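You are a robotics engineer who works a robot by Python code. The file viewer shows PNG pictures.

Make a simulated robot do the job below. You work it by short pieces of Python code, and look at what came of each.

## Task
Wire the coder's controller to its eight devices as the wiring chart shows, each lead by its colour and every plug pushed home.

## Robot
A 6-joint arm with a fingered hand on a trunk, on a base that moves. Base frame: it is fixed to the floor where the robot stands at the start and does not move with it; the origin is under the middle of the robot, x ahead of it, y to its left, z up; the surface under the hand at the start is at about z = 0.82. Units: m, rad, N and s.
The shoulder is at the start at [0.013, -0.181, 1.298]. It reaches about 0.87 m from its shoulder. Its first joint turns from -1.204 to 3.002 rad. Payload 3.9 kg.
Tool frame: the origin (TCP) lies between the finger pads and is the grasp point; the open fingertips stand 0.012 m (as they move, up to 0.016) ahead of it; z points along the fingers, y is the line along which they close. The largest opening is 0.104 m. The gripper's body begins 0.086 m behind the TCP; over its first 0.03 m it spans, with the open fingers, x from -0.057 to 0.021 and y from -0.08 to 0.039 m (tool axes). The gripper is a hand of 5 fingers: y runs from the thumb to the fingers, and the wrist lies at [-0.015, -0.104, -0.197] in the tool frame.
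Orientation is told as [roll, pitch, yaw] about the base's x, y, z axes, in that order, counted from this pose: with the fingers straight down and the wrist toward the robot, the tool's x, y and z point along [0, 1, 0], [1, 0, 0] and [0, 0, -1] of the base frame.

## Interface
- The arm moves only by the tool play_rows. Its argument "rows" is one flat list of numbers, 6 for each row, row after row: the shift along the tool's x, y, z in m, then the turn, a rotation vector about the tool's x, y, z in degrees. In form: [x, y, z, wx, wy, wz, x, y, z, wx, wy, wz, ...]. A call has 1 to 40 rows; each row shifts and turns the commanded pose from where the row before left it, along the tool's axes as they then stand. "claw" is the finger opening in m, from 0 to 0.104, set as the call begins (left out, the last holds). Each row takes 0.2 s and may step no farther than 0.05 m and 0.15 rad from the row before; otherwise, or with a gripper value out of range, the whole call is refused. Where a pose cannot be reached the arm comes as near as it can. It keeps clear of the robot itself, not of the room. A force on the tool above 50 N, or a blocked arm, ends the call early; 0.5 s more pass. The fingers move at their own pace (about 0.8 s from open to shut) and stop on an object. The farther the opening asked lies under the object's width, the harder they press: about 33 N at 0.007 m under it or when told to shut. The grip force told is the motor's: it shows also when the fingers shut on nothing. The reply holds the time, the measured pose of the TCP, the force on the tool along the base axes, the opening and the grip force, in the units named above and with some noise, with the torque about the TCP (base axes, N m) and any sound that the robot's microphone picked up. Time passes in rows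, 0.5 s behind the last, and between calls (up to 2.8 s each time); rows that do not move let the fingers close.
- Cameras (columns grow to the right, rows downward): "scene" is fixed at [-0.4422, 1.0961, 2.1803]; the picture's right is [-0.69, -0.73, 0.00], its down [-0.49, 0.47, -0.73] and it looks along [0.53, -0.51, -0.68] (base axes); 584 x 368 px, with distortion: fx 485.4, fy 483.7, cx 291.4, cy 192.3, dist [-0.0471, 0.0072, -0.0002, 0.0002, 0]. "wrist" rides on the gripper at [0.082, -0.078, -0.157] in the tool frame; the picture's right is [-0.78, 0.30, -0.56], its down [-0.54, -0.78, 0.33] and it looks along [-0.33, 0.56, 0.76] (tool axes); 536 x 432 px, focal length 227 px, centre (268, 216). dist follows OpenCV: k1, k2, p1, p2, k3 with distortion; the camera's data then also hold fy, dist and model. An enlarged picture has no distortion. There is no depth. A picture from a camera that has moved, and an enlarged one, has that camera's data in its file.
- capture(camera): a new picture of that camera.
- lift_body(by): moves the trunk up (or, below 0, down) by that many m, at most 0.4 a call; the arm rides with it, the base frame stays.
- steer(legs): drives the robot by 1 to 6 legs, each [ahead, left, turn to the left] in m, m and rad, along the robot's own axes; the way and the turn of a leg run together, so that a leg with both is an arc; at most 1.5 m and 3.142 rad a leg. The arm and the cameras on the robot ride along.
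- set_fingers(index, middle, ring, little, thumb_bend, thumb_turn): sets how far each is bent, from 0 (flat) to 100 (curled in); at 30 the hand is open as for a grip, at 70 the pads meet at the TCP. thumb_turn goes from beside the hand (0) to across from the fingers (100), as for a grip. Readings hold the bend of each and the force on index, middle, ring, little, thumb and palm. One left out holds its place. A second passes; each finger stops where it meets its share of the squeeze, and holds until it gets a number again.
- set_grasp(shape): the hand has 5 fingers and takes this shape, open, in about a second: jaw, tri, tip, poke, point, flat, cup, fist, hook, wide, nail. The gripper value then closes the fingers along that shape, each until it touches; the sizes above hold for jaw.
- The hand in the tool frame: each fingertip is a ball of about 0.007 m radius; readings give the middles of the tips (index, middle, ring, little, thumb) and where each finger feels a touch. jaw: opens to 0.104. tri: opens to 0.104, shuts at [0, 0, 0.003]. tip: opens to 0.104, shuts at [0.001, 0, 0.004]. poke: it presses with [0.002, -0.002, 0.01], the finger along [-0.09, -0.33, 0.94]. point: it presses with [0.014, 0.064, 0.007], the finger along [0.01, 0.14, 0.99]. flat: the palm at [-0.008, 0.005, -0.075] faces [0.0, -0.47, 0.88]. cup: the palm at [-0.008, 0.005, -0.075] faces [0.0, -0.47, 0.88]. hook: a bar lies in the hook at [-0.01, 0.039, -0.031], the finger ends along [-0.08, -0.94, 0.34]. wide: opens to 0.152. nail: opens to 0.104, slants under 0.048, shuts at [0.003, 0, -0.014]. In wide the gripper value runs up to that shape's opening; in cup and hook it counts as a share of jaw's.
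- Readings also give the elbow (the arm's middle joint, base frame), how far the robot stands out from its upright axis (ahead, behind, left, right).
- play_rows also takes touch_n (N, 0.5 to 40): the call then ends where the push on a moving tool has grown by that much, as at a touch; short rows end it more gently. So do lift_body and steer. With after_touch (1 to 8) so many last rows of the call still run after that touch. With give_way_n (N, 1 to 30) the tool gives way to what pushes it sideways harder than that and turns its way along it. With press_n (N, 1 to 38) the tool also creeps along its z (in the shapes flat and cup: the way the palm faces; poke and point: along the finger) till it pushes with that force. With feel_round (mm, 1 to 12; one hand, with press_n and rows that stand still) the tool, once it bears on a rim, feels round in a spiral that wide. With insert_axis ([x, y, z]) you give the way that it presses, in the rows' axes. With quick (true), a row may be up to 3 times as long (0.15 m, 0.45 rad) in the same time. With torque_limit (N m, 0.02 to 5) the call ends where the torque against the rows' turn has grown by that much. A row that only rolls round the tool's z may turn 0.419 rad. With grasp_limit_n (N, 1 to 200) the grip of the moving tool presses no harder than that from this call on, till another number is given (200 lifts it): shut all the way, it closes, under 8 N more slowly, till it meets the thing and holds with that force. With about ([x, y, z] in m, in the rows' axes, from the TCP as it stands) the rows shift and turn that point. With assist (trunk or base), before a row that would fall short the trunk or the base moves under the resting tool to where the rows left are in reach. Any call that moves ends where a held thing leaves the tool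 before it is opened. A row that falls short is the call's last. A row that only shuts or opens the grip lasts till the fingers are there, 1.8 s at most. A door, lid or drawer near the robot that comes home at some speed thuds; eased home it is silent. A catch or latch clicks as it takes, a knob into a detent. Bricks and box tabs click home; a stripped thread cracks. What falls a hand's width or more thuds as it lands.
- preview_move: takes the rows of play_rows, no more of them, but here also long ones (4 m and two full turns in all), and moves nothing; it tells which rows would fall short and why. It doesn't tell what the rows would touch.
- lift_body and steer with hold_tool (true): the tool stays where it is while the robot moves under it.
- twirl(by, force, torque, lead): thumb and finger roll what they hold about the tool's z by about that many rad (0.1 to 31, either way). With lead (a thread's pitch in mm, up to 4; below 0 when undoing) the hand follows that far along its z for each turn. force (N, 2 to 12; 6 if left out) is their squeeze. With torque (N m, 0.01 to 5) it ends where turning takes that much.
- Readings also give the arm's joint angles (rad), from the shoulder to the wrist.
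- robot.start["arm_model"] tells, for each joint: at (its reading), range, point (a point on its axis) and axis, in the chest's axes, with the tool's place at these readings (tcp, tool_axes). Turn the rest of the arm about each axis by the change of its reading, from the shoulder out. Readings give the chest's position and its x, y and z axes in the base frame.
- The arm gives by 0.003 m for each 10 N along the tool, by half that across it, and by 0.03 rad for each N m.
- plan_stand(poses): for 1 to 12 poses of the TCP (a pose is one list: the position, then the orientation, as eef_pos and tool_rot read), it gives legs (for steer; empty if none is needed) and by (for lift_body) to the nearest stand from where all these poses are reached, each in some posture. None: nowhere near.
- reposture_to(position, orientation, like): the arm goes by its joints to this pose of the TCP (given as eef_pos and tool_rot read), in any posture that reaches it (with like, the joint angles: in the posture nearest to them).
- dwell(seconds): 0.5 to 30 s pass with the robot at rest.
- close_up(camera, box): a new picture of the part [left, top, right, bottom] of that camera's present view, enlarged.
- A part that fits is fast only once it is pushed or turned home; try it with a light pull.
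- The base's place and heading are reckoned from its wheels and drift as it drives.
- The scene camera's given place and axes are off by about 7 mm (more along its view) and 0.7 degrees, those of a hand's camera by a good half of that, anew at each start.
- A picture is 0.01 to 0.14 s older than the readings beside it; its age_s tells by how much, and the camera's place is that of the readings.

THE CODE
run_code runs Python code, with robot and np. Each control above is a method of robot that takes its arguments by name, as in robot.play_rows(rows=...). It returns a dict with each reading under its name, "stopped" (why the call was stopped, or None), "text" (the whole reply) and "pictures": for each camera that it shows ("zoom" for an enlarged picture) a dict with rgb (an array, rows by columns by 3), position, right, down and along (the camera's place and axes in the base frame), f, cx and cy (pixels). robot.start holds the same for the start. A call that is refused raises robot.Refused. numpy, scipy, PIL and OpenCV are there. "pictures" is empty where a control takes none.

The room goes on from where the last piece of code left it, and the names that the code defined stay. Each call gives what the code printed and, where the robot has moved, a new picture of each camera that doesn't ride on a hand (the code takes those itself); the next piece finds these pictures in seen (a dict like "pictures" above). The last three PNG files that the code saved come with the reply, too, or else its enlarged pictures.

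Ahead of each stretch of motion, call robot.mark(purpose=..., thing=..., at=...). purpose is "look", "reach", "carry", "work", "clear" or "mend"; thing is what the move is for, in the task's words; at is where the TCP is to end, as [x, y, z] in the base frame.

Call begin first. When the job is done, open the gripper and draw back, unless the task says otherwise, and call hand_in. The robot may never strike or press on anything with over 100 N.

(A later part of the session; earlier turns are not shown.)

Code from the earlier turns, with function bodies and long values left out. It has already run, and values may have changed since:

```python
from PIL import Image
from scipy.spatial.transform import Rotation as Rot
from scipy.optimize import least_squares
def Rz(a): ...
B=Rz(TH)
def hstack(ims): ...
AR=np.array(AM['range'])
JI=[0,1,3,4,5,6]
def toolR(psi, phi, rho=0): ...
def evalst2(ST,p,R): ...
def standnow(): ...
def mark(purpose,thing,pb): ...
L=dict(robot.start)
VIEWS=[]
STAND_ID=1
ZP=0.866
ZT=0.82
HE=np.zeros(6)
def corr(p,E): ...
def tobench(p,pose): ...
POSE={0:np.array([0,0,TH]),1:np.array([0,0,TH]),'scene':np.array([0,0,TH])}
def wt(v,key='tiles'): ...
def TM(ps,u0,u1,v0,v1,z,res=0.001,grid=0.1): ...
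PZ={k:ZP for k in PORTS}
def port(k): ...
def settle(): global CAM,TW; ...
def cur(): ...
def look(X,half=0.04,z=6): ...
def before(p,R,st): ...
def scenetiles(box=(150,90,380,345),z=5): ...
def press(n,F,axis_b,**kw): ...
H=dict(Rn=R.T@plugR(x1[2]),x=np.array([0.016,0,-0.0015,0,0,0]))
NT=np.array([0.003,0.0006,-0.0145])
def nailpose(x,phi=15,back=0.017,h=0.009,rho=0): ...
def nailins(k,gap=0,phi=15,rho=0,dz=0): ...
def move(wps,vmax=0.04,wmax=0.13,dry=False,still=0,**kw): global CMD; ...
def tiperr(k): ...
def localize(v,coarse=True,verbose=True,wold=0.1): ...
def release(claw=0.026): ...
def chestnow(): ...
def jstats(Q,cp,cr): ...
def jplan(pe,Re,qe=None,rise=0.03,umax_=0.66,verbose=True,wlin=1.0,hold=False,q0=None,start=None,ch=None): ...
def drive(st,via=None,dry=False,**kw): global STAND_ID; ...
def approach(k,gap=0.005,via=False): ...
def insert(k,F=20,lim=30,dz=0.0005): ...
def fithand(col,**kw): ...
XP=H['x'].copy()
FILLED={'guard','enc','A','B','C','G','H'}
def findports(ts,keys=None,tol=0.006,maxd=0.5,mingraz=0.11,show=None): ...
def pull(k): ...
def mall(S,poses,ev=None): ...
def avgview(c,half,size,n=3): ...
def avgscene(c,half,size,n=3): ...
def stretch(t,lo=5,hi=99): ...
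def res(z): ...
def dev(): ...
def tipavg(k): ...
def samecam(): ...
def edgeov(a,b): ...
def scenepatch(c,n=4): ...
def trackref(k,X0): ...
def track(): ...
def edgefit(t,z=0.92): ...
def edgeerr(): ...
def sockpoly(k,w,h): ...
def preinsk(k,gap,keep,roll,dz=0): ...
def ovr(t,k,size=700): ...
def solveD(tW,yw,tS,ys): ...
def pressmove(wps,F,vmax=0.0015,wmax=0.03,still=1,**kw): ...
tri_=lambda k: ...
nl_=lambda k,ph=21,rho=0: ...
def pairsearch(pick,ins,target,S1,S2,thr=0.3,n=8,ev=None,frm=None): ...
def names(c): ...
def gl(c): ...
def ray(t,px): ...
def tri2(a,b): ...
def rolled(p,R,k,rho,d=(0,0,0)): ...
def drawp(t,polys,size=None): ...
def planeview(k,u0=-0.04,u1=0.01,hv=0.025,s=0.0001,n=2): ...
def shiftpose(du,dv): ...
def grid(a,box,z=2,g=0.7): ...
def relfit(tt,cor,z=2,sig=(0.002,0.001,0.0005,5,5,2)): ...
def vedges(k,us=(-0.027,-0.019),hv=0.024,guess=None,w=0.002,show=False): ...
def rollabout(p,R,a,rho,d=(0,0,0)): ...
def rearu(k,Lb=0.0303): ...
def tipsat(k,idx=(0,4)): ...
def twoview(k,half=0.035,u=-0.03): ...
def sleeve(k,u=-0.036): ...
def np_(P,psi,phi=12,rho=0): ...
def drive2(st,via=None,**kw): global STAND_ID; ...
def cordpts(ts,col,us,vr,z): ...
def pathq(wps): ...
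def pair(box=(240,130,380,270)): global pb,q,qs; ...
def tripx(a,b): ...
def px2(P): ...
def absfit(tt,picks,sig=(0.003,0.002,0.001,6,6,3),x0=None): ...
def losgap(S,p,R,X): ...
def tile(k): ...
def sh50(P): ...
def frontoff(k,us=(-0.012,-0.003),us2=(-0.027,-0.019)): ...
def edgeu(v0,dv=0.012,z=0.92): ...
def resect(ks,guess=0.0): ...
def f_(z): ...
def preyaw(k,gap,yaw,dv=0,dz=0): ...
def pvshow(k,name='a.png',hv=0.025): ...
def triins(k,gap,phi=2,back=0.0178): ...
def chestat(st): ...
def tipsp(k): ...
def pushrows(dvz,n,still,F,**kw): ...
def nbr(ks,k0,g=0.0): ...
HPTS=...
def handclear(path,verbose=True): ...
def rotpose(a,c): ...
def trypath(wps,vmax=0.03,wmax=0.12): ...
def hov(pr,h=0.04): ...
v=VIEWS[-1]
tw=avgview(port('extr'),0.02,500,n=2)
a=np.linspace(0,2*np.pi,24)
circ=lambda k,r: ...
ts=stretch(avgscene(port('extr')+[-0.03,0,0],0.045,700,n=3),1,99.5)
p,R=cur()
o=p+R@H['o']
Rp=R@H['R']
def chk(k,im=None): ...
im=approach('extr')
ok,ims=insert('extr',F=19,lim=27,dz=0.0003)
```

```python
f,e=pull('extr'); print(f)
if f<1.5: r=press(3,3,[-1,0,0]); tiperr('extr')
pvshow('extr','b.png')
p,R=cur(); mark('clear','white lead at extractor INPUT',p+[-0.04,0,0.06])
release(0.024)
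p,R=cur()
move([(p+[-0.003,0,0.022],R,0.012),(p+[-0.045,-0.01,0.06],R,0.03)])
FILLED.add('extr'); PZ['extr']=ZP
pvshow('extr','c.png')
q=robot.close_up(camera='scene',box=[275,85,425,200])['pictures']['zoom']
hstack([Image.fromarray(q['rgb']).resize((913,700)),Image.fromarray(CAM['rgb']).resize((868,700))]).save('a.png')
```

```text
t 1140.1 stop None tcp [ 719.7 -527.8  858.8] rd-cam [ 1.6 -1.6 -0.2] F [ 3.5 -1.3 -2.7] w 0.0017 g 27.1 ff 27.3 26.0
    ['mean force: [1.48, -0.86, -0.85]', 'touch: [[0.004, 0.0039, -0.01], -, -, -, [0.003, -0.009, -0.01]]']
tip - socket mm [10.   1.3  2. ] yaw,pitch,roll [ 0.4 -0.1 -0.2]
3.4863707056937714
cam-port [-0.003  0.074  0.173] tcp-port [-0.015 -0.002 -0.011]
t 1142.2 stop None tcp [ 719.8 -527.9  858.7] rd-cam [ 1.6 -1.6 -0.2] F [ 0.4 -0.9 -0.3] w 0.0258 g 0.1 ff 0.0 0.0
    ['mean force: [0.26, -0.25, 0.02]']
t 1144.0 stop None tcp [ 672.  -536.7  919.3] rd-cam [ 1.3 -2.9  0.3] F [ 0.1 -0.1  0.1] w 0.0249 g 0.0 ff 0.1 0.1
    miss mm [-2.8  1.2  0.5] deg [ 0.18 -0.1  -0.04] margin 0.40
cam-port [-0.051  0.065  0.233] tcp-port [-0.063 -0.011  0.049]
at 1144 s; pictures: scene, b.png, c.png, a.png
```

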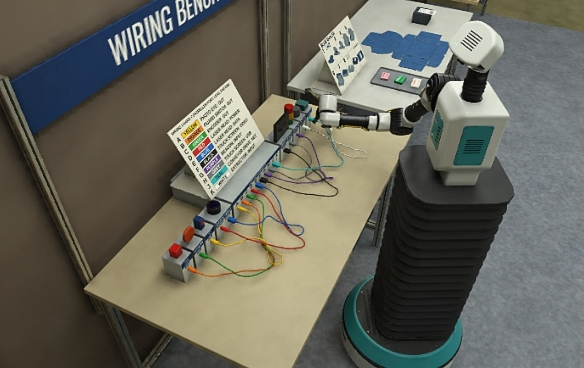

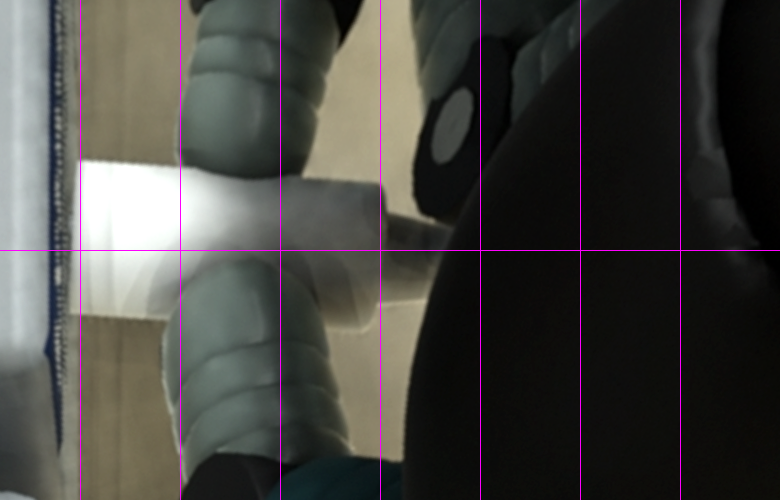

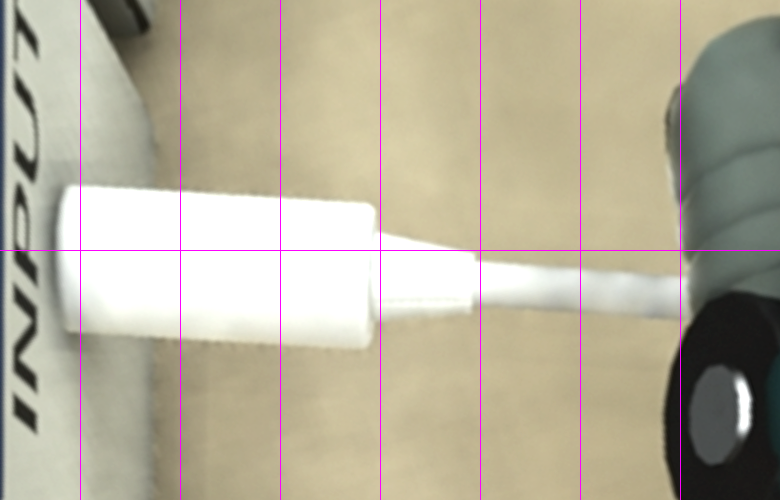

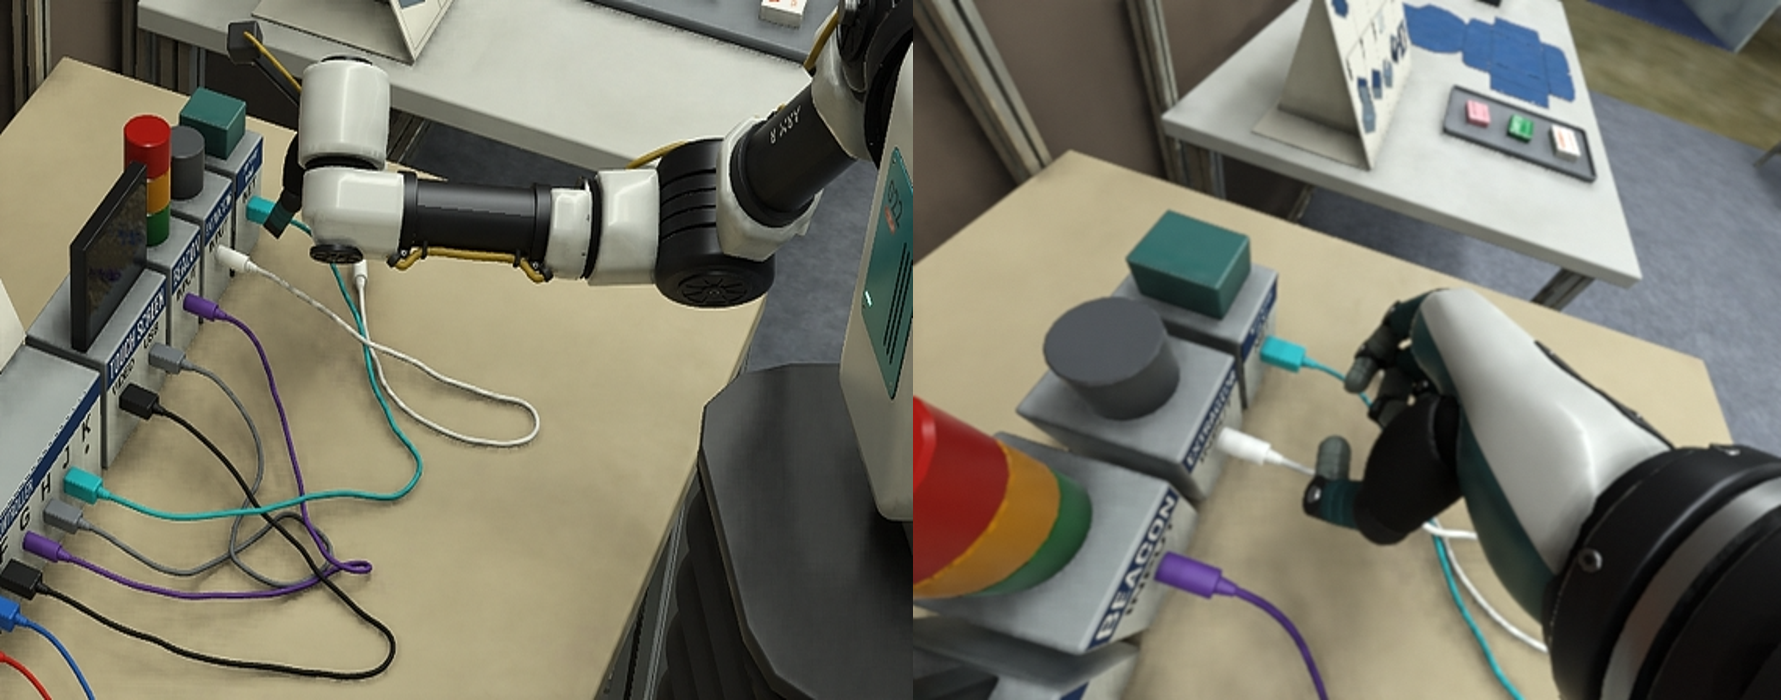

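```python
SN=scenetiles(box=(295,100,390,190),z=6)
a=TM(SN,0.38,0.76,-0.74,-0.34,ZT+0.005,res=0.0005,grid=0.02)
W=[look([0.62,-0.6,0.82],z=3),look([0.70,-0.58,0.85],z=3),look([0.55,-0.5,0.82],z=3)]
hstack([a,TM(W,0.38,0.76,-0.74,-0.34,ZT+0.005,res=0.0005,grid=0.02)]).save('a.png')
```

```text
at 1144 s; pictures: a.png
```

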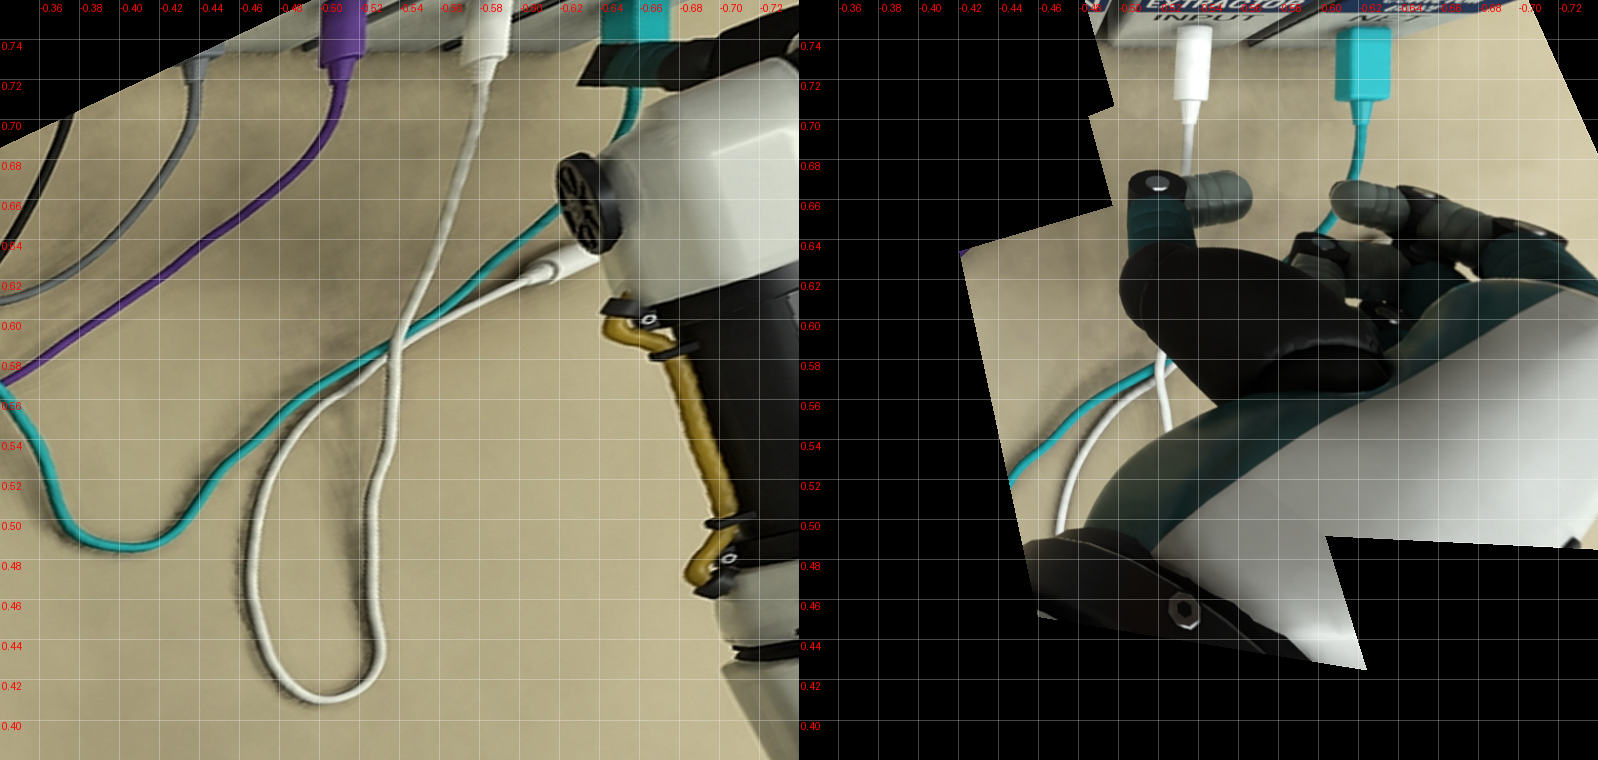

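```python
p,R=cur(); cp,cr=chestnow(); s=standnow()
def softik(P,Rd,q0,wo=1.0):
    def res(x):
        q=q0.copy(); q[JI]=x; P_,RR,sv,W_,dc,det=jstats(q[None],cp,cr); tip=P_[0]+RR[0]@NT
        return np.r_[(tip-P)*300,wo*Rot.from_matrix(RR[0]@Rd.T).as_rotvec(),150*max(0,0.045-sv[0]),10*np.maximum(0,0.25-np.minimum(q-AR[:,0],AR[:,1]-q)[JI]),40*max(0,0.11-dc[0]),40*max(0,0.93-W_[0,2,2]),0.15*(x-q0[JI])]
    so=least_squares(res,q0[JI]); q=q0.copy(); q[JI]=so.x; P_,RR,sv,W_,dc,det=jstats(q[None],cp,cr); return q,P_[0],RR[0],sv[0],dc[0]
q_=np.array(L['joint angles'],float); plan_=[]
for P_,psi in (([0.533,-0.479,0.86],-20),([0.533,-0.479,0.828],-20),([0.49,-0.455,0.875],-10),([0.45,-0.415,0.96],10),([0.43,-0.355,1.04],40),([0.42,-0.44,1.015],60),([0.41,-0.52,0.94],75),([0.405,-0.57,0.835],80)):
    q_,pp,RR,sv,dc=softik(np.array(P_),toolR(psi,14,0),q_); plan_.append((pp,RR))
    print(P_,q_[JI].round(2),'sv %.3f col %.2f'%(sv,dc),'tilt %.0f'%np.degrees(np.arccos(-RR[2,2])),'dev',np.degrees(Rot.from_matrix(RR@toolR(psi,14,0).T).as_rotvec()).round(0),((pp+RR@NT-P_)*1000).round(0))
Image.fromarray(CAM['rgb']).save('a.png')
```

```text
[0.533, -0.479, 0.86] [-0.13  0.36  1.74 -0.33 -1.76  2.39] sv 0.104 col 0.13 tilt 22 dev [-0. -9.  7.] [ 0. -0. -0.]
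[0.533, -0.479, 0.828] [-0.06  0.33  1.59 -0.32 -1.76  2.4 ] sv 0.112 col 0.12 tilt 18 dev [ 0. -4.  3.] [ 0. -0. -0.]
[0.49, -0.455, 0.875] [-0.27  0.31  1.95 -0.38 -1.76  2.26] sv 0.092 col 0.11 tilt 21 dev [ 3. -7.  6.] [ 0. -0. -0.]
[0.45, -0.415, 0.96] [-0.39  0.28  2.35 -0.43 -1.77  1.53] sv 0.057 col 0.10 tilt 10 dev [-3.  3. 23.] [ 0. -0. -0.]
[0.43, -0.355, 1.04] [-0.26  0.16  2.64 -0.35 -1.84  0.69] sv 0.035 col 0.06 tilt 4 dev [-12.   4.  32.] [ 2. -1. -2.]
[0.42, -0.44, 1.015] [-0.39  0.24  2.47 -0.67 -1.8   0.7 ] sv 0.053 col 0.09 tilt 22 dev [-34.   7.   1.] [ 1. -1. -1.]
[0.41, -0.52, 0.94] [-0.9   0.64  2.27 -0.66 -1.47  1.64] sv 0.048 col 0.23 tilt 24 dev [-32. -10. -22.] [ 0.  0. -0.]
[0.405, -0.57, 0.835] [-0.91  0.76  2.   -0.32 -1.22  1.62] sv 0.060 col 0.26 tilt 17 dev [-31.   5. -19.] [ 0.  0. -0.]
at 1144 s; pictures: a.png
```

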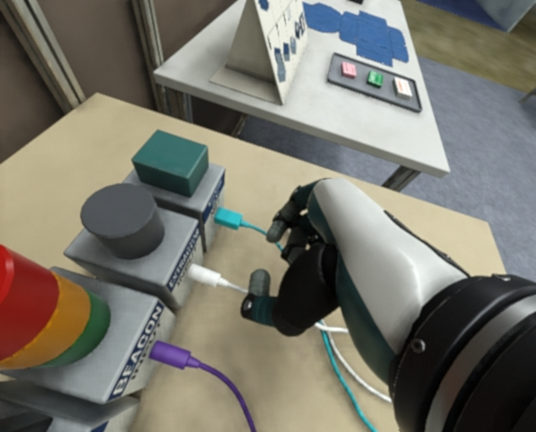

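```python
cp0,cr0=chestnow(); s=standnow()
def chestreal(st):
    Rr=Rz(np.radians(st[2]-s[2])); return Rr@(cp0-[s[0],s[1],0])+[st[0],st[1],st[3]-s[3]],Rr@cr0
for st in ([0.046,-0.03,27,0.02],[0.046,0.0,27,0.02],[0.048,0.02,24,0.02]):
    cp,cr=chestreal(st); q_=evalst2([st],*np_([0.533,-0.479,0.86],-20,14,0))[1][0]; print(st,mall([st],[nailins('K',0,21,12),nailins('K',0.045,21,12)],evalst2),[mall([st],hov(nailpose([0.43,-0.38,a_],21,0.019),0.03),evalst2)[0].round(2) for a_ in (20,45,70,90)])
    for P_,psi in (([0.533,-0.479,0.86],-20),([0.533,-0.479,0.828],-20),([0.49,-0.455,0.875],-10),([0.45,-0.415,0.96],10),([0.43,-0.365,1.035],35),([0.415,-0.44,1.015],50),([0.39,-0.51,0.94],60),([0.375,-0.555,0.835],65)):
        q_,pp,RR,sv,dc=softik(np.array(P_),toolR(psi,14,0),q_)
        print('  ',P_,q_[JI].round(2),'sv %.3f col %.2f'%(sv,dc),'tilt %.0f'%np.degrees(np.arccos(-RR[2,2])),'dev',np.degrees(Rot.from_matrix(RR@toolR(psi,14,0).T).as_rotvec()).round(0),((pp+RR@NT-P_)*1000).round(0))
```

```text
[0.046, -0.03, 27, 0.02] [0.38] [np.float64(0.07), np.float64(-1.0), np.float64(-1.0), np.float64(-1.0)]
   [0.533, -0.479, 0.86] [-0.36  0.9   1.64  0.32 -1.65  2.61] sv 0.058 col 0.27 tilt 14 dev [-0.  0. -0.] [ 0. -0. -0.]
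   [0.533, -0.479, 0.828] [-0.3   0.79  1.52  0.21 -1.59  2.54] sv 0.074 col 0.25 tilt 14 dev [ 0. -0.  0.] [-0. -0.  0.]
   [0.49, -0.455, 0.875] [-0.57  0.93  1.87  0.21 -1.71  2.65] sv 0.045 col 0.28 tilt 15 dev [-5.  1. -1.] [ 0.  0. -0.]
   [0.45, -0.415, 0.96] [-0.82  0.78  2.15 -0.51 -1.76  2.53] sv 0.045 col 0.25 tilt 36 dev [-22. -16.  -1.] [ 0.  0. -0.]
   [0.43, -0.365, 1.035] [-0.73  0.53  2.27 -1.   -1.76  1.98] sv 0.066 col 0.18 tilt 46 dev [-34. -24. -14.] [ 0.  0. -0.]
   [0.415, -0.44, 1.015] [-0.92  0.69  1.93 -1.19 -1.79  2.35] sv 0.089 col 0.24 tilt 66 dev [-48. -43. -24.] [ 0.  0. -0.]
   [0.39, -0.51, 0.94] [-0.92  0.71  1.82 -0.85 -1.76  2.17] sv 0.084 col 0.24 tilt 53 dev [-54. -21. -35.] [ 0.  0. -0.]
   [0.375, -0.555, 0.835] [-0.91  0.75  1.66 -0.5  -1.42  2.05] sv 0.084 col 0.25 tilt 36 dev [-46.   1. -32.] [ 0.  0. -0.]
[0.046, 0.0, 27, 0.02] [0.484] [np.float64(-1.0), np.float64(-1.0), np.float64(-1.0), np.float64(-1.0)]
   [0.533, -0.479, 0.86] [-0.43  0.99  1.6   0.4  -1.56  2.63] sv 0.052 col 0.29 tilt 14 dev [-0.  0. -0.] [ 0. -0. -0.]
   [0.533, -0.479, 0.828] [-0.34  0.86  1.48  0.29 -1.51  2.55] sv 0.069 col 0.26 tilt 14 dev [ 1. -0.  0.] [-0. -0.  0.]
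   [0.49, -0.455, 0.875] [-0.59  0.96  1.81  0.2  -1.69  2.66] sv 0.045 col 0.29 tilt 17 dev [-9.  1. -3.] [ 0.  0. -0.]
   [0.45, -0.415, 0.96] [-0.87  0.84  2.07 -0.53 -1.76  2.64] sv 0.045 col 0.27 tilt 41 dev [-27. -19.  -2.] [ 0.  0. -0.]
   [0.43, -0.365, 1.035] [-0.91  0.71  2.19 -1.01 -1.77  2.32] sv 0.058 col 0.24 tilt 54 dev [-36. -33. -13.] [ 0.  0. -0.]
   [0.415, -0.44, 1.015] [-0.94  0.73  1.74 -1.26 -1.82  2.75] sv 0.100 col 0.25 tilt 77 dev [-43. -59. -25.] [ 0.  0. -0.]
   [0.39, -0.51, 0.94] [-0.92  0.73  1.7  -0.86 -1.76  2.32] sv 0.088 col 0.25 tilt 58 dev [-56. -27. -38.] [ 0.  0. -0.]
   [0.375, -0.555, 0.835] [-0.91  0.74  1.53 -0.6  -1.37  2.18] sv 0.091 col 0.25 tilt 39 dev [-48.  -6. -34.] [ 0.  0. -0.]
[0.048, 0.02, 24, 0.02] [0.453] [np.float64(-1.0), np.float64(-1.0), np.float64(-1.0), np.float64(-1.0)]
   [0.533, -0.479, 0.86] [-0.32  0.92  1.53  0.32 -1.56  2.5 ] sv 0.060 col 0.28 tilt 14 dev [-0.  0. -0.] [ 0. -0. -0.]
   [0.533, -0.479, 0.828] [-0.24  0.82  1.41  0.22 -1.49  2.44] sv 0.074 col 0.25 tilt 14 dev [ 0. -0.  0.] [-0. -0.  0.]
   [0.49, -0.455, 0.875] [-0.55  0.98  1.78  0.24 -1.62  2.6 ] sv 0.045 col 0.29 tilt 15 dev [-6.  2. -2.] [ 0.  0. -0.]
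   [0.45, -0.415, 0.96] [-0.8   0.85  2.05 -0.48 -1.76  2.55] sv 0.045 col 0.27 tilt 39 dev [-28. -15.  -4.] [ 0.  0. -0.]
   [0.43, -0.365, 1.035] [-0.91  0.79  2.19 -0.93 -1.77  2.32] sv 0.049 col 0.26 tilt 52 dev [-36. -32. -13.] [ 0.  0. -0.]
   [0.415, -0.44, 1.015] [-0.92  0.77  1.77 -1.18 -1.79  2.75] sv 0.090 col 0.26 tilt 74 dev [-42. -56. -29.] [ 0.  0. -0.]
   [0.39, -0.51, 0.94] [-0.91  0.84  1.77 -0.66 -1.76  2.18] sv 0.067 col 0.27 tilt 52 dev [-56. -16. -39.] [ 0.  0. -0.]
   [0.375, -0.555, 0.835] [-0.91  0.81  1.53 -0.53 -1.29  2.14] sv 0.084 col 0.27 tilt 37 dev [-46.  -3. -33.] [ 0.  0. -0.]
at 1144 s; pictures: none, as the robot has not moved
```

```python
seq=(([0.533,-0.479,0.828],-20),([0.49,-0.455,0.88],-10),([0.46,-0.425,0.96],10),([0.45,-0.405,1.025],30),([0.43,-0.48,1.0],45),([0.40,-0.55,0.93],55),([0.38,-0.595,0.835],60))
for st in ([0.043,-0.193,26.7,0.02],[0.043,-0.193,26.7,0.05],[0.045,-0.12,30,0.04],[0.043,-0.12,35,0.04],[0.045,-0.08,30,0.04],[0.048,-0.05,24,0.04],[0.051,-0.02,20,0.04]):
    cp,cr=chestreal(st); q_=evalst2([st],*np_([0.533,-0.479,0.83],-20,14,0)); m0=q_[0][0]; q_=q_[1][0]
    print(st,'pinch %.2f'%m0,'K',mall([st],[nailins('K',0,21,14),nailins('K',0.045,21,14)],evalst2).round(2),'pick',[float(mall([st],hov(nailpose([0.46,-0.44,a_],21,0.019),0.02),evalst2)[0].round(2)) for a_ in (30,45,60,75)])
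    o_=[]
    for P_,psi in seq:
        q_,pp,RR,sv,dc=softik(np.array(P_),toolR(psi,14,0),q_)
        o_.append('(m%.2f sv%.3f d%.0f)'%(np.minimum(q_-AR[:,0],AR[:,1]-q_)[JI].min(),sv,np.degrees(Rot.from_matrix(RR@toolR(psi,14,0).T).magnitude())))
    print('    ',' '.join(o_))
```

```text
[0.043, -0.193, 26.7, 0.02] pinch 0.17 K [-0.] pick [0.4, 0.36, 0.22, -0.01]
     (m0.25 sv0.111 d6) (m0.25 sv0.092 d10) (m0.20 sv0.062 d15) (m0.02 sv0.047 d32) (m0.21 sv0.074 d34) (m0.25 sv0.045 d34) (m0.24 sv0.071 d35)
[0.043, -0.193, 26.7, 0.05] pinch 0.26 K [-0.] pick [0.32, 0.42, 0.33, 0.15]
     (m0.25 sv0.113 d0) (m0.25 sv0.097 d6) (m0.25 sv0.065 d7) (m0.08 sv0.051 d28) (m0.24 sv0.074 d30) (m0.25 sv0.045 d30) (m0.24 sv0.084 d29)
[0.045, -0.12, 30, 0.04] pinch 0.30 K [0.18] pick [0.21, 0.04, -1.0, -1.0]
     (m0.29 sv0.091 d0) (m0.25 sv0.060 d3) (m0.25 sv0.045 d13) (m0.24 sv0.076 d32) (m0.24 sv0.053 d42) (m0.24 sv0.064 d52) (m0.24 sv0.090 d47)
[0.043, -0.12, 35, 0.04] pinch 0.31 K [0.32] pick [0.06, -1.0, -1.0, -1.0]
     (m0.30 sv0.078 d0) (m0.25 sv0.047 d3) (m0.17 sv0.042 d44) (m0.25 sv0.045 d54) (m0.14 sv0.041 d79) (m-0.07 sv0.033 d82) (m-0.30 sv0.029 d64)
[0.045, -0.08, 30, 0.04] pinch 0.37 K [0.3] pick [0.04, -1.0, -1.0, -1.0]
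     (m0.36 sv0.083 d0) (m0.28 sv0.051 d1) (m0.20 sv0.043 d41) (m0.25 sv0.045 d51) (m0.17 sv0.042 d76) (m-0.03 sv0.034 d79) (m-0.26 sv0.030 d60)
[0.048, -0.05, 24, 0.04] pinch 0.42 K [0.23] pick [0.14, -1.0, -1.0, -1.0]
     (m0.41 sv0.092 d0) (m0.31 sv0.064 d1) (m0.25 sv0.045 d16) (m0.25 sv0.045 d32) (m0.25 sv0.045 d48) (m0.24 sv0.045 d54) (m0.24 sv0.084 d46)
[0.051, -0.02, 20, 0.04] pinch 0.48 K [0.22] pick [0.2, 0.04, -1.0, -1.0]
     (m0.47 sv0.094 d0) (m0.36 sv0.071 d1) (m0.25 sv0.045 d15) (m0.25 sv0.045 d32) (m0.29 sv0.045 d50) (m0.25 sv0.045 d53) (m0.24 sv0.080 d42)
at 1144 s; pictures: none, as the robot has not moved
```

```python
seq=(([0.54,-0.48,0.828],-30),([0.50,-0.47,0.845],-20),([0.44,-0.465,0.855],-10),([0.38,-0.465,0.858],0),([0.325,-0.47,0.855],10))
for st in ([0.046,-0.03,27,0.02],[0.048,-0.01,24,0.02],[0.051,0.01,20,0.02],[0.048,-0.01,24,0.045]):
    cp,cr=chestreal(st); q_=evalst2([st],*np_([0.54,-0.48,0.83],-30,12,0)); m0=q_[0][0]; q_=q_[1][0]
    print(st,'pinch %.2f'%m0,'K',mall([st],[nailins('K',0,21,14),nailins('K',0.045,21,14)],evalst2).round(2),'pick',[float(mall([st],hov(nailpose([0.515,-0.475,a_],21,0.019),0.03),evalst2)[0].round(2)) for a_ in (-35,-20,-5,10)])
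    for P_,psi in seq:
        q_,pp,RR,sv,dc=softik(np.array(P_),toolR(psi,12,0),q_)
        print('     ',P_,q_[JI].round(2),'sv %.3f col %.2f'%(sv,dc),'dev',np.degrees(Rot.from_matrix(RR@toolR(psi,12,0).T).as_rotvec()).round(0),'low %.3f'%((pp+HPTS[:,:3]@RR.T)[:,2]-HPTS[:,3]).min())
```

```text
[0.046, -0.03, 27, 0.02] pinch 0.31 K [0.4] pick [0.12, 0.17, 0.11, -1.0]
      [0.54, -0.48, 0.828] [-0.14  0.75  1.39  0.23 -1.7   2.55] sv 0.074 col 0.23 dev [-0.  0. -0.] low 0.820
      [0.5, -0.47, 0.845] [-0.43  0.87  1.7   0.3  -1.68  2.63] sv 0.059 col 0.26 dev [-1.  1. -0.] low 0.836
      [0.44, -0.465, 0.855] [-0.72  0.91  1.92  0.17 -1.67  2.73] sv 0.045 col 0.28 dev [-7.  0. -1.] low 0.845
      [0.38, -0.465, 0.858] [-0.9   0.84  2.03 -0.04 -1.68  2.71] sv 0.045 col 0.27 dev [-12.   1.  -5.] low 0.846
      [0.325, -0.47, 0.855] [-0.91  0.61  2.   -0.32 -1.76  2.5 ] sv 0.068 col 0.22 dev [-21.   5. -12.] low 0.837
[0.048, -0.01, 24, 0.02] pinch 0.35 K [0.38] pick [0.22, 0.28, 0.25, -1.0]
      [0.54, -0.48, 0.828] [-0.05  0.71  1.32  0.16 -1.67  2.46] sv 0.077 col 0.23 dev [-0.  0. -0.] low 0.820
      [0.5, -0.47, 0.845] [-0.35  0.83  1.64  0.24 -1.67  2.53] sv 0.066 col 0.25 dev [-1.  1. -0.] low 0.836
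      [0.44, -0.465, 0.855] [-0.68  0.93  1.89  0.2  -1.62  2.67] sv 0.045 col 0.29 dev [-5.  1. -1.] low 0.845
      [0.38, -0.465, 0.858] [-0.9   0.87  2.   -0.06 -1.61  2.69] sv 0.045 col 0.28 dev [-12.  -0.  -3.] low 0.846
      [0.325, -0.47, 0.855] [-0.91  0.71  1.99 -0.22 -1.73  2.49] sv 0.060 col 0.24 dev [-20.   6. -12.] low 0.838
[0.051, 0.01, 20, 0.02] pinch 0.39 K [0.33] pick [0.27, 0.43, 0.42, 0.19]
      [0.54, -0.48, 0.828] [ 0.06  0.65  1.22  0.05 -1.63  2.35] sv 0.080 col 0.21 dev [-0.  0. -0.] low 0.820
      [0.5, -0.47, 0.845] [-0.23  0.76  1.56  0.15 -1.65  2.39] sv 0.075 col 0.24 dev [-1.  1. -0.] low 0.836
      [0.44, -0.465, 0.855] [-0.63  0.96  1.86  0.24 -1.54  2.58] sv 0.046 col 0.29 dev [-2.  1. -1.] low 0.846
      [0.38, -0.465, 0.858] [-0.87  0.9   1.97 -0.07 -1.52  2.65] sv 0.045 col 0.29 dev [-11.  -1.  -2.] low 0.847
      [0.325, -0.47, 0.855] [-0.9   0.78  1.98 -0.18 -1.64  2.48] sv 0.055 col 0.26 dev [-18.   6. -11.] low 0.840
[0.048, -0.01, 24, 0.045] pinch 0.42 K [0.35] pick [0.26, 0.35, 0.38, 0.36]
      [0.54, -0.48, 0.828] [-0.01  0.66  1.21  0.1  -1.6   2.44] sv 0.080 col 0.21 dev [-0.  0. -0.] low 0.820
      [0.5, -0.47, 0.845] [-0.3   0.75  1.54  0.16 -1.61  2.48] sv 0.078 col 0.23 dev [-1.  1. -0.] low 0.836
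      [0.44, -0.465, 0.855] [-0.67  0.9   1.83  0.2  -1.51  2.63] sv 0.055 col 0.28 dev [-1.  1. -0.] low 0.846
      [0.38, -0.465, 0.858] [-0.9   0.89  1.95  0.04 -1.49  2.68] sv 0.048 col 0.29 dev [-6.  2. -3.] low 0.848
      [0.325, -0.47, 0.855] [-0.91  0.68  1.94 -0.23 -1.6   2.49] sv 0.069 col 0.24 dev [-16.   6. -10.] low 0.841
at 1144 s; pictures: none, as the robot has not moved
```

```python
stK=[0.050,0.01,21,0.02]
ph,Rh=np_([0.54,-0.48,0.885],-28,12,0); pm,Rm=before(ph,Rh,stK); print(pm)
mark('reach','white lead, by its cord',np_([0.54,-0.48,0.828],-28,12,0)[0])
wp=jplan(pm,Rm,rise=0.005); handclear(wp)
move(wp,claw=0.011)
drive(stK)
W=[look([0.55,-0.48,0.82],z=3),look([0.63,-0.58,0.82],z=3),look([0.70,-0.53,0.85],z=3),look([0.5,-0.42,0.82],z=3)]
SN=scenetiles(box=(295,100,390,190),z=6)
hstack([TM(SN,0.44,0.76,-0.70,-0.38,ZT+0.003,res=0.0004,grid=0.02),TM(W,0.44,0.76,-0.70,-0.38,ZT+0.003,res=0.0004,grid=0.02)]).save('a.png')
```

```text
[ 0.579 -0.635  0.87 ]
jplan qe [-0.06  0.81  1.46  0.23 -1.76  2.4 ] min sv 0.067 flips 0 elbow 1.05 col 0.20 max tilt 24
[[0.672, -0.537, 0.919], [0.657, -0.553, 0.914], [0.641, -0.569, 0.907], [0.626, -0.586, 0.9], [0.61, -0.602, 0.891], [0.595, -0.618, 0.881], [0.579, -0.635, 0.87]]
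   hand clearance 0.062 ('pt', 3, 'ob', 0, array([ 0.664, -0.503,  0.939]))
t 1145.6 stop None tcp [ 577.6 -635.4  871.6] rd-cam [ 1.6 -2.2  0.3] F [-0.7  1.2 -0.5] w 0.0109 g 0.0 ff 0.0 0.1
    miss mm [-1.6 -0.8  1.4] deg [-0.11  0.03 -0.1 ] margin 0.25
   drive clearance 0.026 tcp u 0.539..0.578 end [ 0.539 -0.48   0.872]
t 1147.7 stop None tcp [ 537.1 -480.5  871.5] rd-cam [ 0.8 -3.3 -0.1] F [-0.3 -1.  -0.1] w 0.0109 g 0.0 ff 0.1 0.1
   stand [ 0.051  0.004 21.512  0.022]
at 1148 s; pictures: scene, a.png
```

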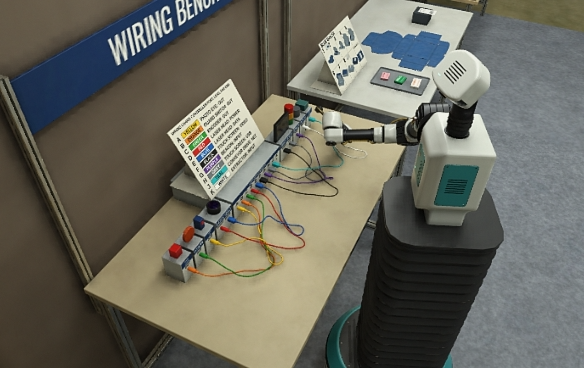

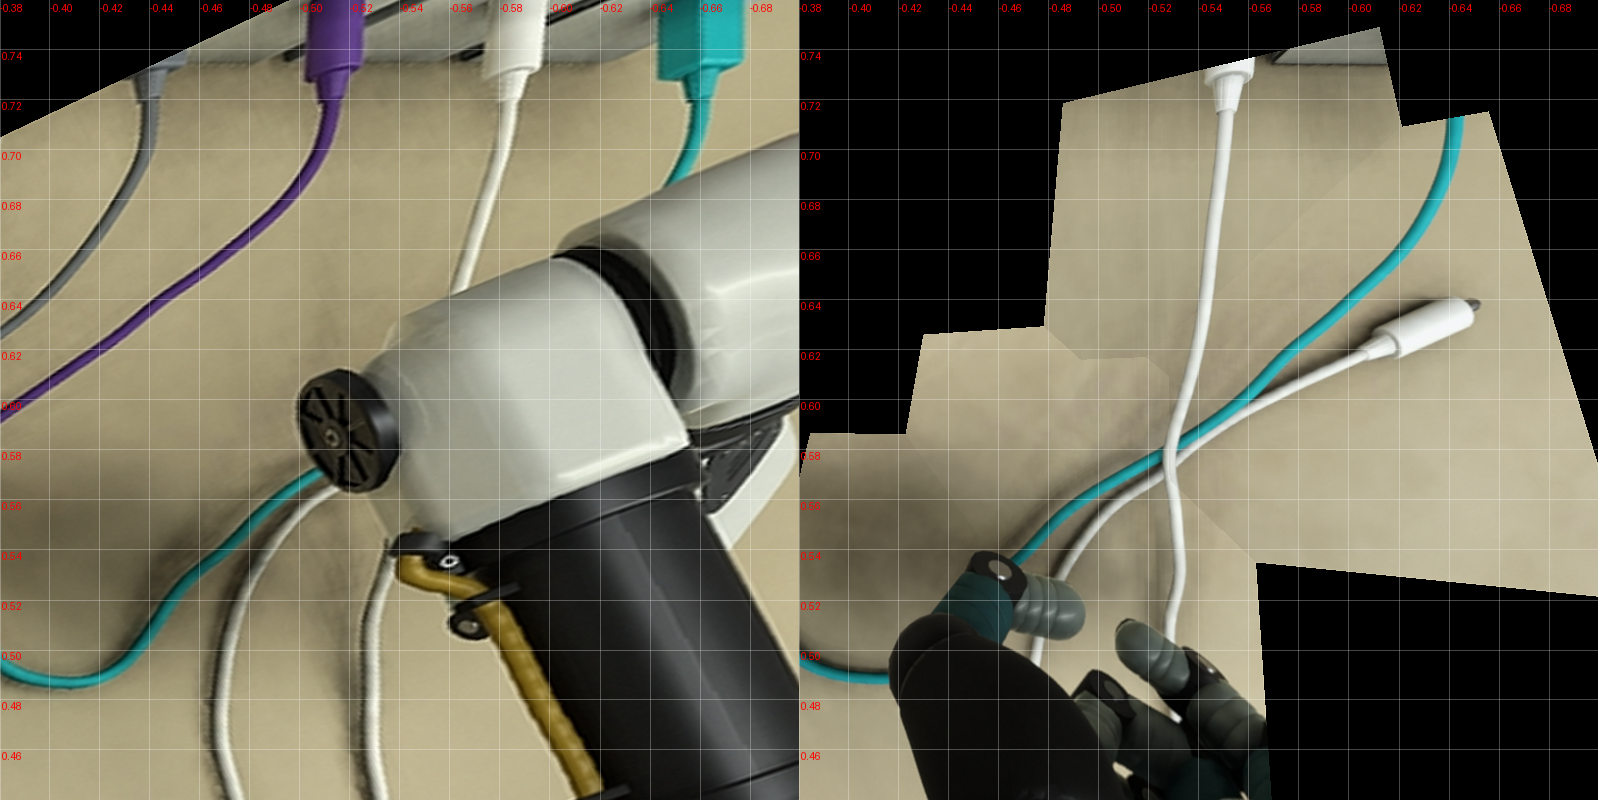

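```python
shiftpose(0,-0.007); settle()
pc,Rc_=np_([0.514,-0.4712,0.828],-15,12,1)
move([(pc+[0,0,0.016],Rc_)],vmax=0.012,claw=0.008)
W=[look([0.52,-0.47,0.82],z=4)]
TM(W,0.48,0.56,-0.52,-0.42,ZT+0.002,res=0.00012,grid=0.01).save('a.png')
p,R=cur(); print([(p+R@np.array(L['fingertips'][i])).round(4) for i in (0,4)],tobench(corr(CAM,HE),POSE[STAND_ID])['position'])
```

```text
t 1149.3 stop None tcp [ 513.6 -472.6  828.6] rd-cam [ 0.3 -0.8 -0.1] F [ 0.3  0.2 -0.5] w 0.0076 g 0.1 ff 0.1 0.0
    miss mm [-0.7 -2.2 -0.6] deg [-0.09 -0.13 -0.1 ] margin 0.26
[array([ 0.51 , -0.484,  0.843]), array([ 0.517, -0.462,  0.844])] [ 0.577 -0.414  1.008]
at 1149 s; pictures: scene, a.png
```

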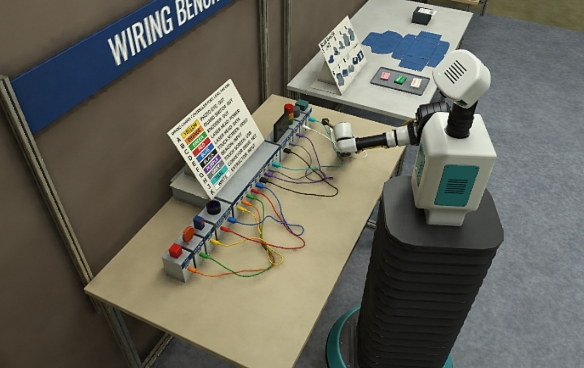

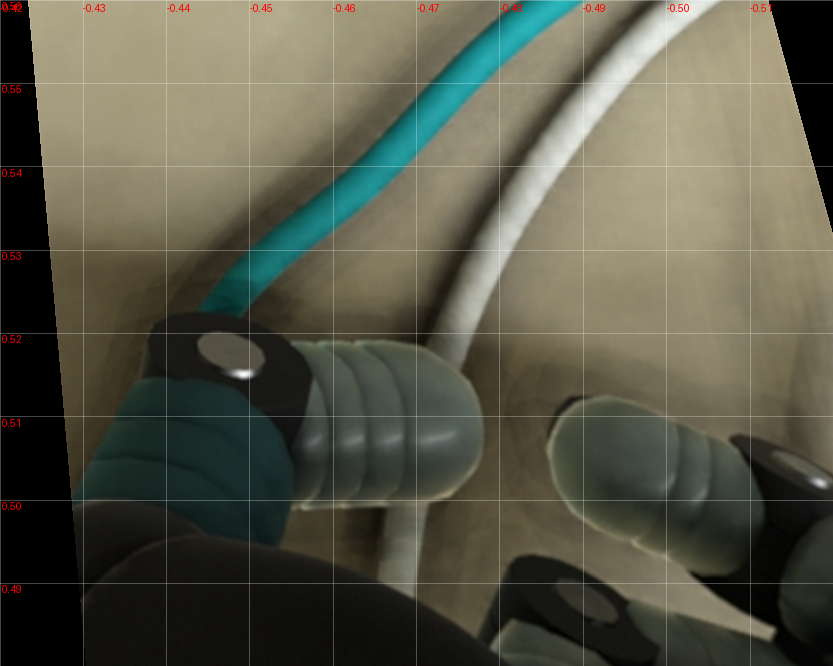

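```python
p,R=cur()
move([(p+[0,0.0008,-0.015],R)],vmax=0.006,touch_n=4)
press(3,3,[0,0,-1])
if (B.T@L['force'])[2]<1.5: press(3,3,[0,0,-1])
p,R=cur(); T=np.array([(p+R@np.array(L['fingertips'][i])).round(4) for i in (0,4)]); print(T,L['finger forces'])
W=[look([0.52,-0.47,0.82],z=4)]; a=TM(W,0.48,0.56,-0.52,-0.42,ZT+0.002,res=0.00016,grid=0.01)
if T[:,2].mean()<0.8295:
    press(5,3,[0,0,-1],claw=0.0,grasp_limit_n=24)
W=[look([0.52,-0.47,0.82],z=4)]; hstack([a,TM(W,0.48,0.56,-0.52,-0.42,ZT+0.002,res=0.00016,grid=0.01)]).save('a.png')
```

```text
t 1150.6 stop None tcp [ 513.2 -471.4  813.9] rd-cam [ 0.7 -2.   0.2] F [ 0.7  0.8 -0.1] w 0.0076 g 0.0 ff 0.0 0.0
    miss mm [-0.4  0.4  0.4] deg [-0.06  0.1   0.  ] margin 0.48
t 1151.6 stop None tcp [ 513.9 -472.1  812.7] rd-cam [ 0.6 -2.6 -0. ] F [-0.5 -0.2  3.7] w 0.0087 g 0.1 ff 1.8 2.5
    ['mean force: [0.1, 0.16, 1.64]', 'touch: [[-0.0006, 0.0141, -0.0078], -, -, -, [-0.0015, -0.0055, -0.0088]]']
[[ 0.511 -0.483  0.827]
 [ 0.518 -0.462  0.828]] [1.8, 0.0, 0.0, 0.0, 2.5, 0.0]
t 1153.1 stop None tcp [ 513.6 -471.9  813.4] rd-cam [ 1.2 -2.9 -0.2] F [-0.   1.   2.3] w 0.0002 g 23.8 ff 0.1 2.6
    ['mean force: [-0.29, -0.16, 3.42]', 'touch: [-, -, -, -, [-0.0014, -0.0012, -0.0074]]']
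at 1153 s; pictures: scene, a.png
```

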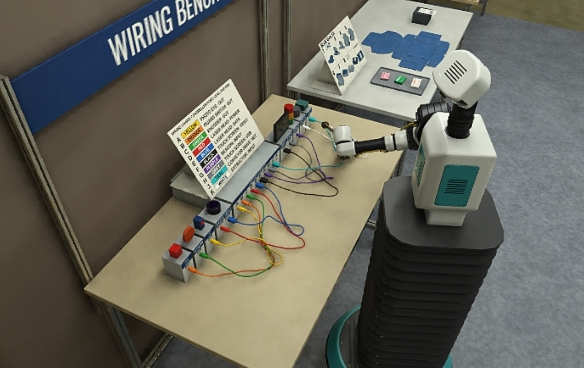

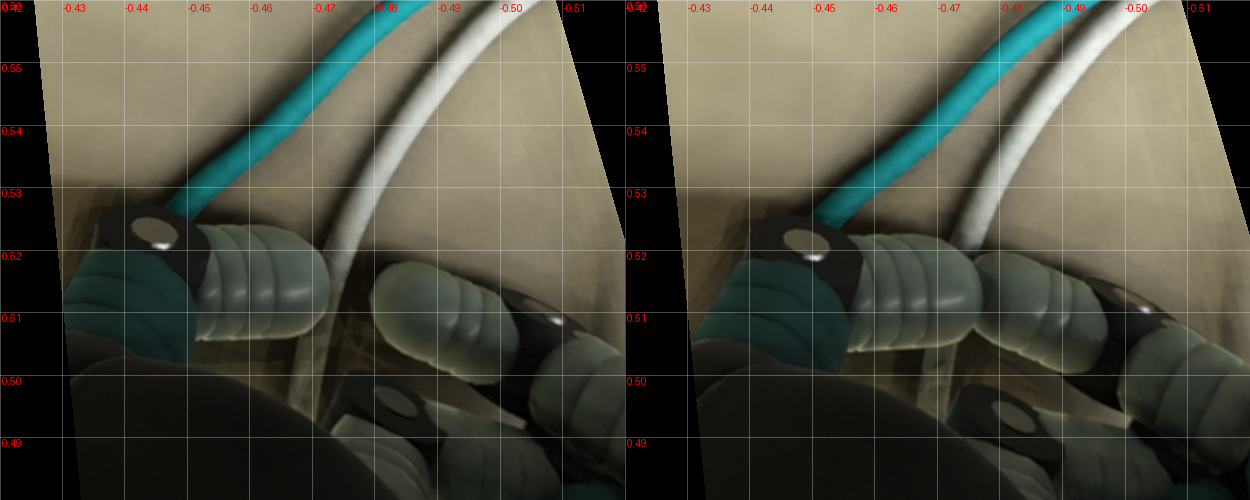

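```python
p,R=cur(); cp,cr=chestnow(); q_=np.array(L['joint angles'],float); wps=[(p+[-0.002,0,0.012],R,0.006)]
for P_,psi,phi in (([0.46,-0.477,0.852],-10,14),([0.40,-0.482,0.88],0,18),([0.352,-0.487,0.925],8,22)):
    q_,pp,RR,sv,dc=softik(np.array(P_),toolR(psi,phi,0),q_); wps.append((pp,RR))
    print(P_,q_[JI].round(2),'sv %.3f col %.2f'%(sv,dc),'dev',np.degrees(Rot.from_matrix(RR@toolR(psi,phi,0).T).as_rotvec()).round(0))
trypath(wps,0.02,0.1)
mark('carry','white lead, second plug drawn clear of the other strand',wps[-1][0])
move(wps,vmax=0.02,wmax=0.1,claw=0.0,grasp_limit_n=24)
q=robot.close_up(camera='scene',box=[275,85,425,200])['pictures']['zoom']
hstack([Image.fromarray(q['rgb']).resize((913,700)),Image.fromarray(CAM['rgb']).resize((868,700))]).save('a.png')
W=[look([0.52,-0.48,0.82],z=2.5),look([0.62,-0.53,0.82],z=2.5),look([0.42,-0.5,0.82],z=2.5)]
TM(W,0.33,0.73,-0.66,-0.34,ZT+0.005,res=0.0005,grid=0.02).save('b.png')
```

```text
[0.46, -0.477, 0.852] [-0.61  0.97  1.77  0.25 -1.46  2.58] sv 0.050 col 0.29 dev [-2.  1. -1.]
[0.4, -0.482, 0.88] [-0.88  0.93  1.91 -0.16 -1.54  2.75] sv 0.045 col 0.29 dev [-16.  -2.  -4.]
[0.352, -0.487, 0.925] [-0.91  0.76  1.93 -0.54 -1.76  2.75] sv 0.064 col 0.26 dev [-33.  -6. -17.]
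err 0.0000 minsv 0.043 flips 0 margin 0.24 maxdq 0.13 col 0.24 n 13
t 1156.8 stop None tcp [ 354.9 -493.7  910.8] rd-cam [ 1.4 -2.7  0.9] F [ 0.8  0.7 -0.4] w 0.0002 g 10.8 ff 0.0 0.1
    miss mm [-0.2  1.  -1.9] deg [0.04 0.03 0.29] margin 0.24
at 1158 s; pictures: scene, a.png, b.png
```

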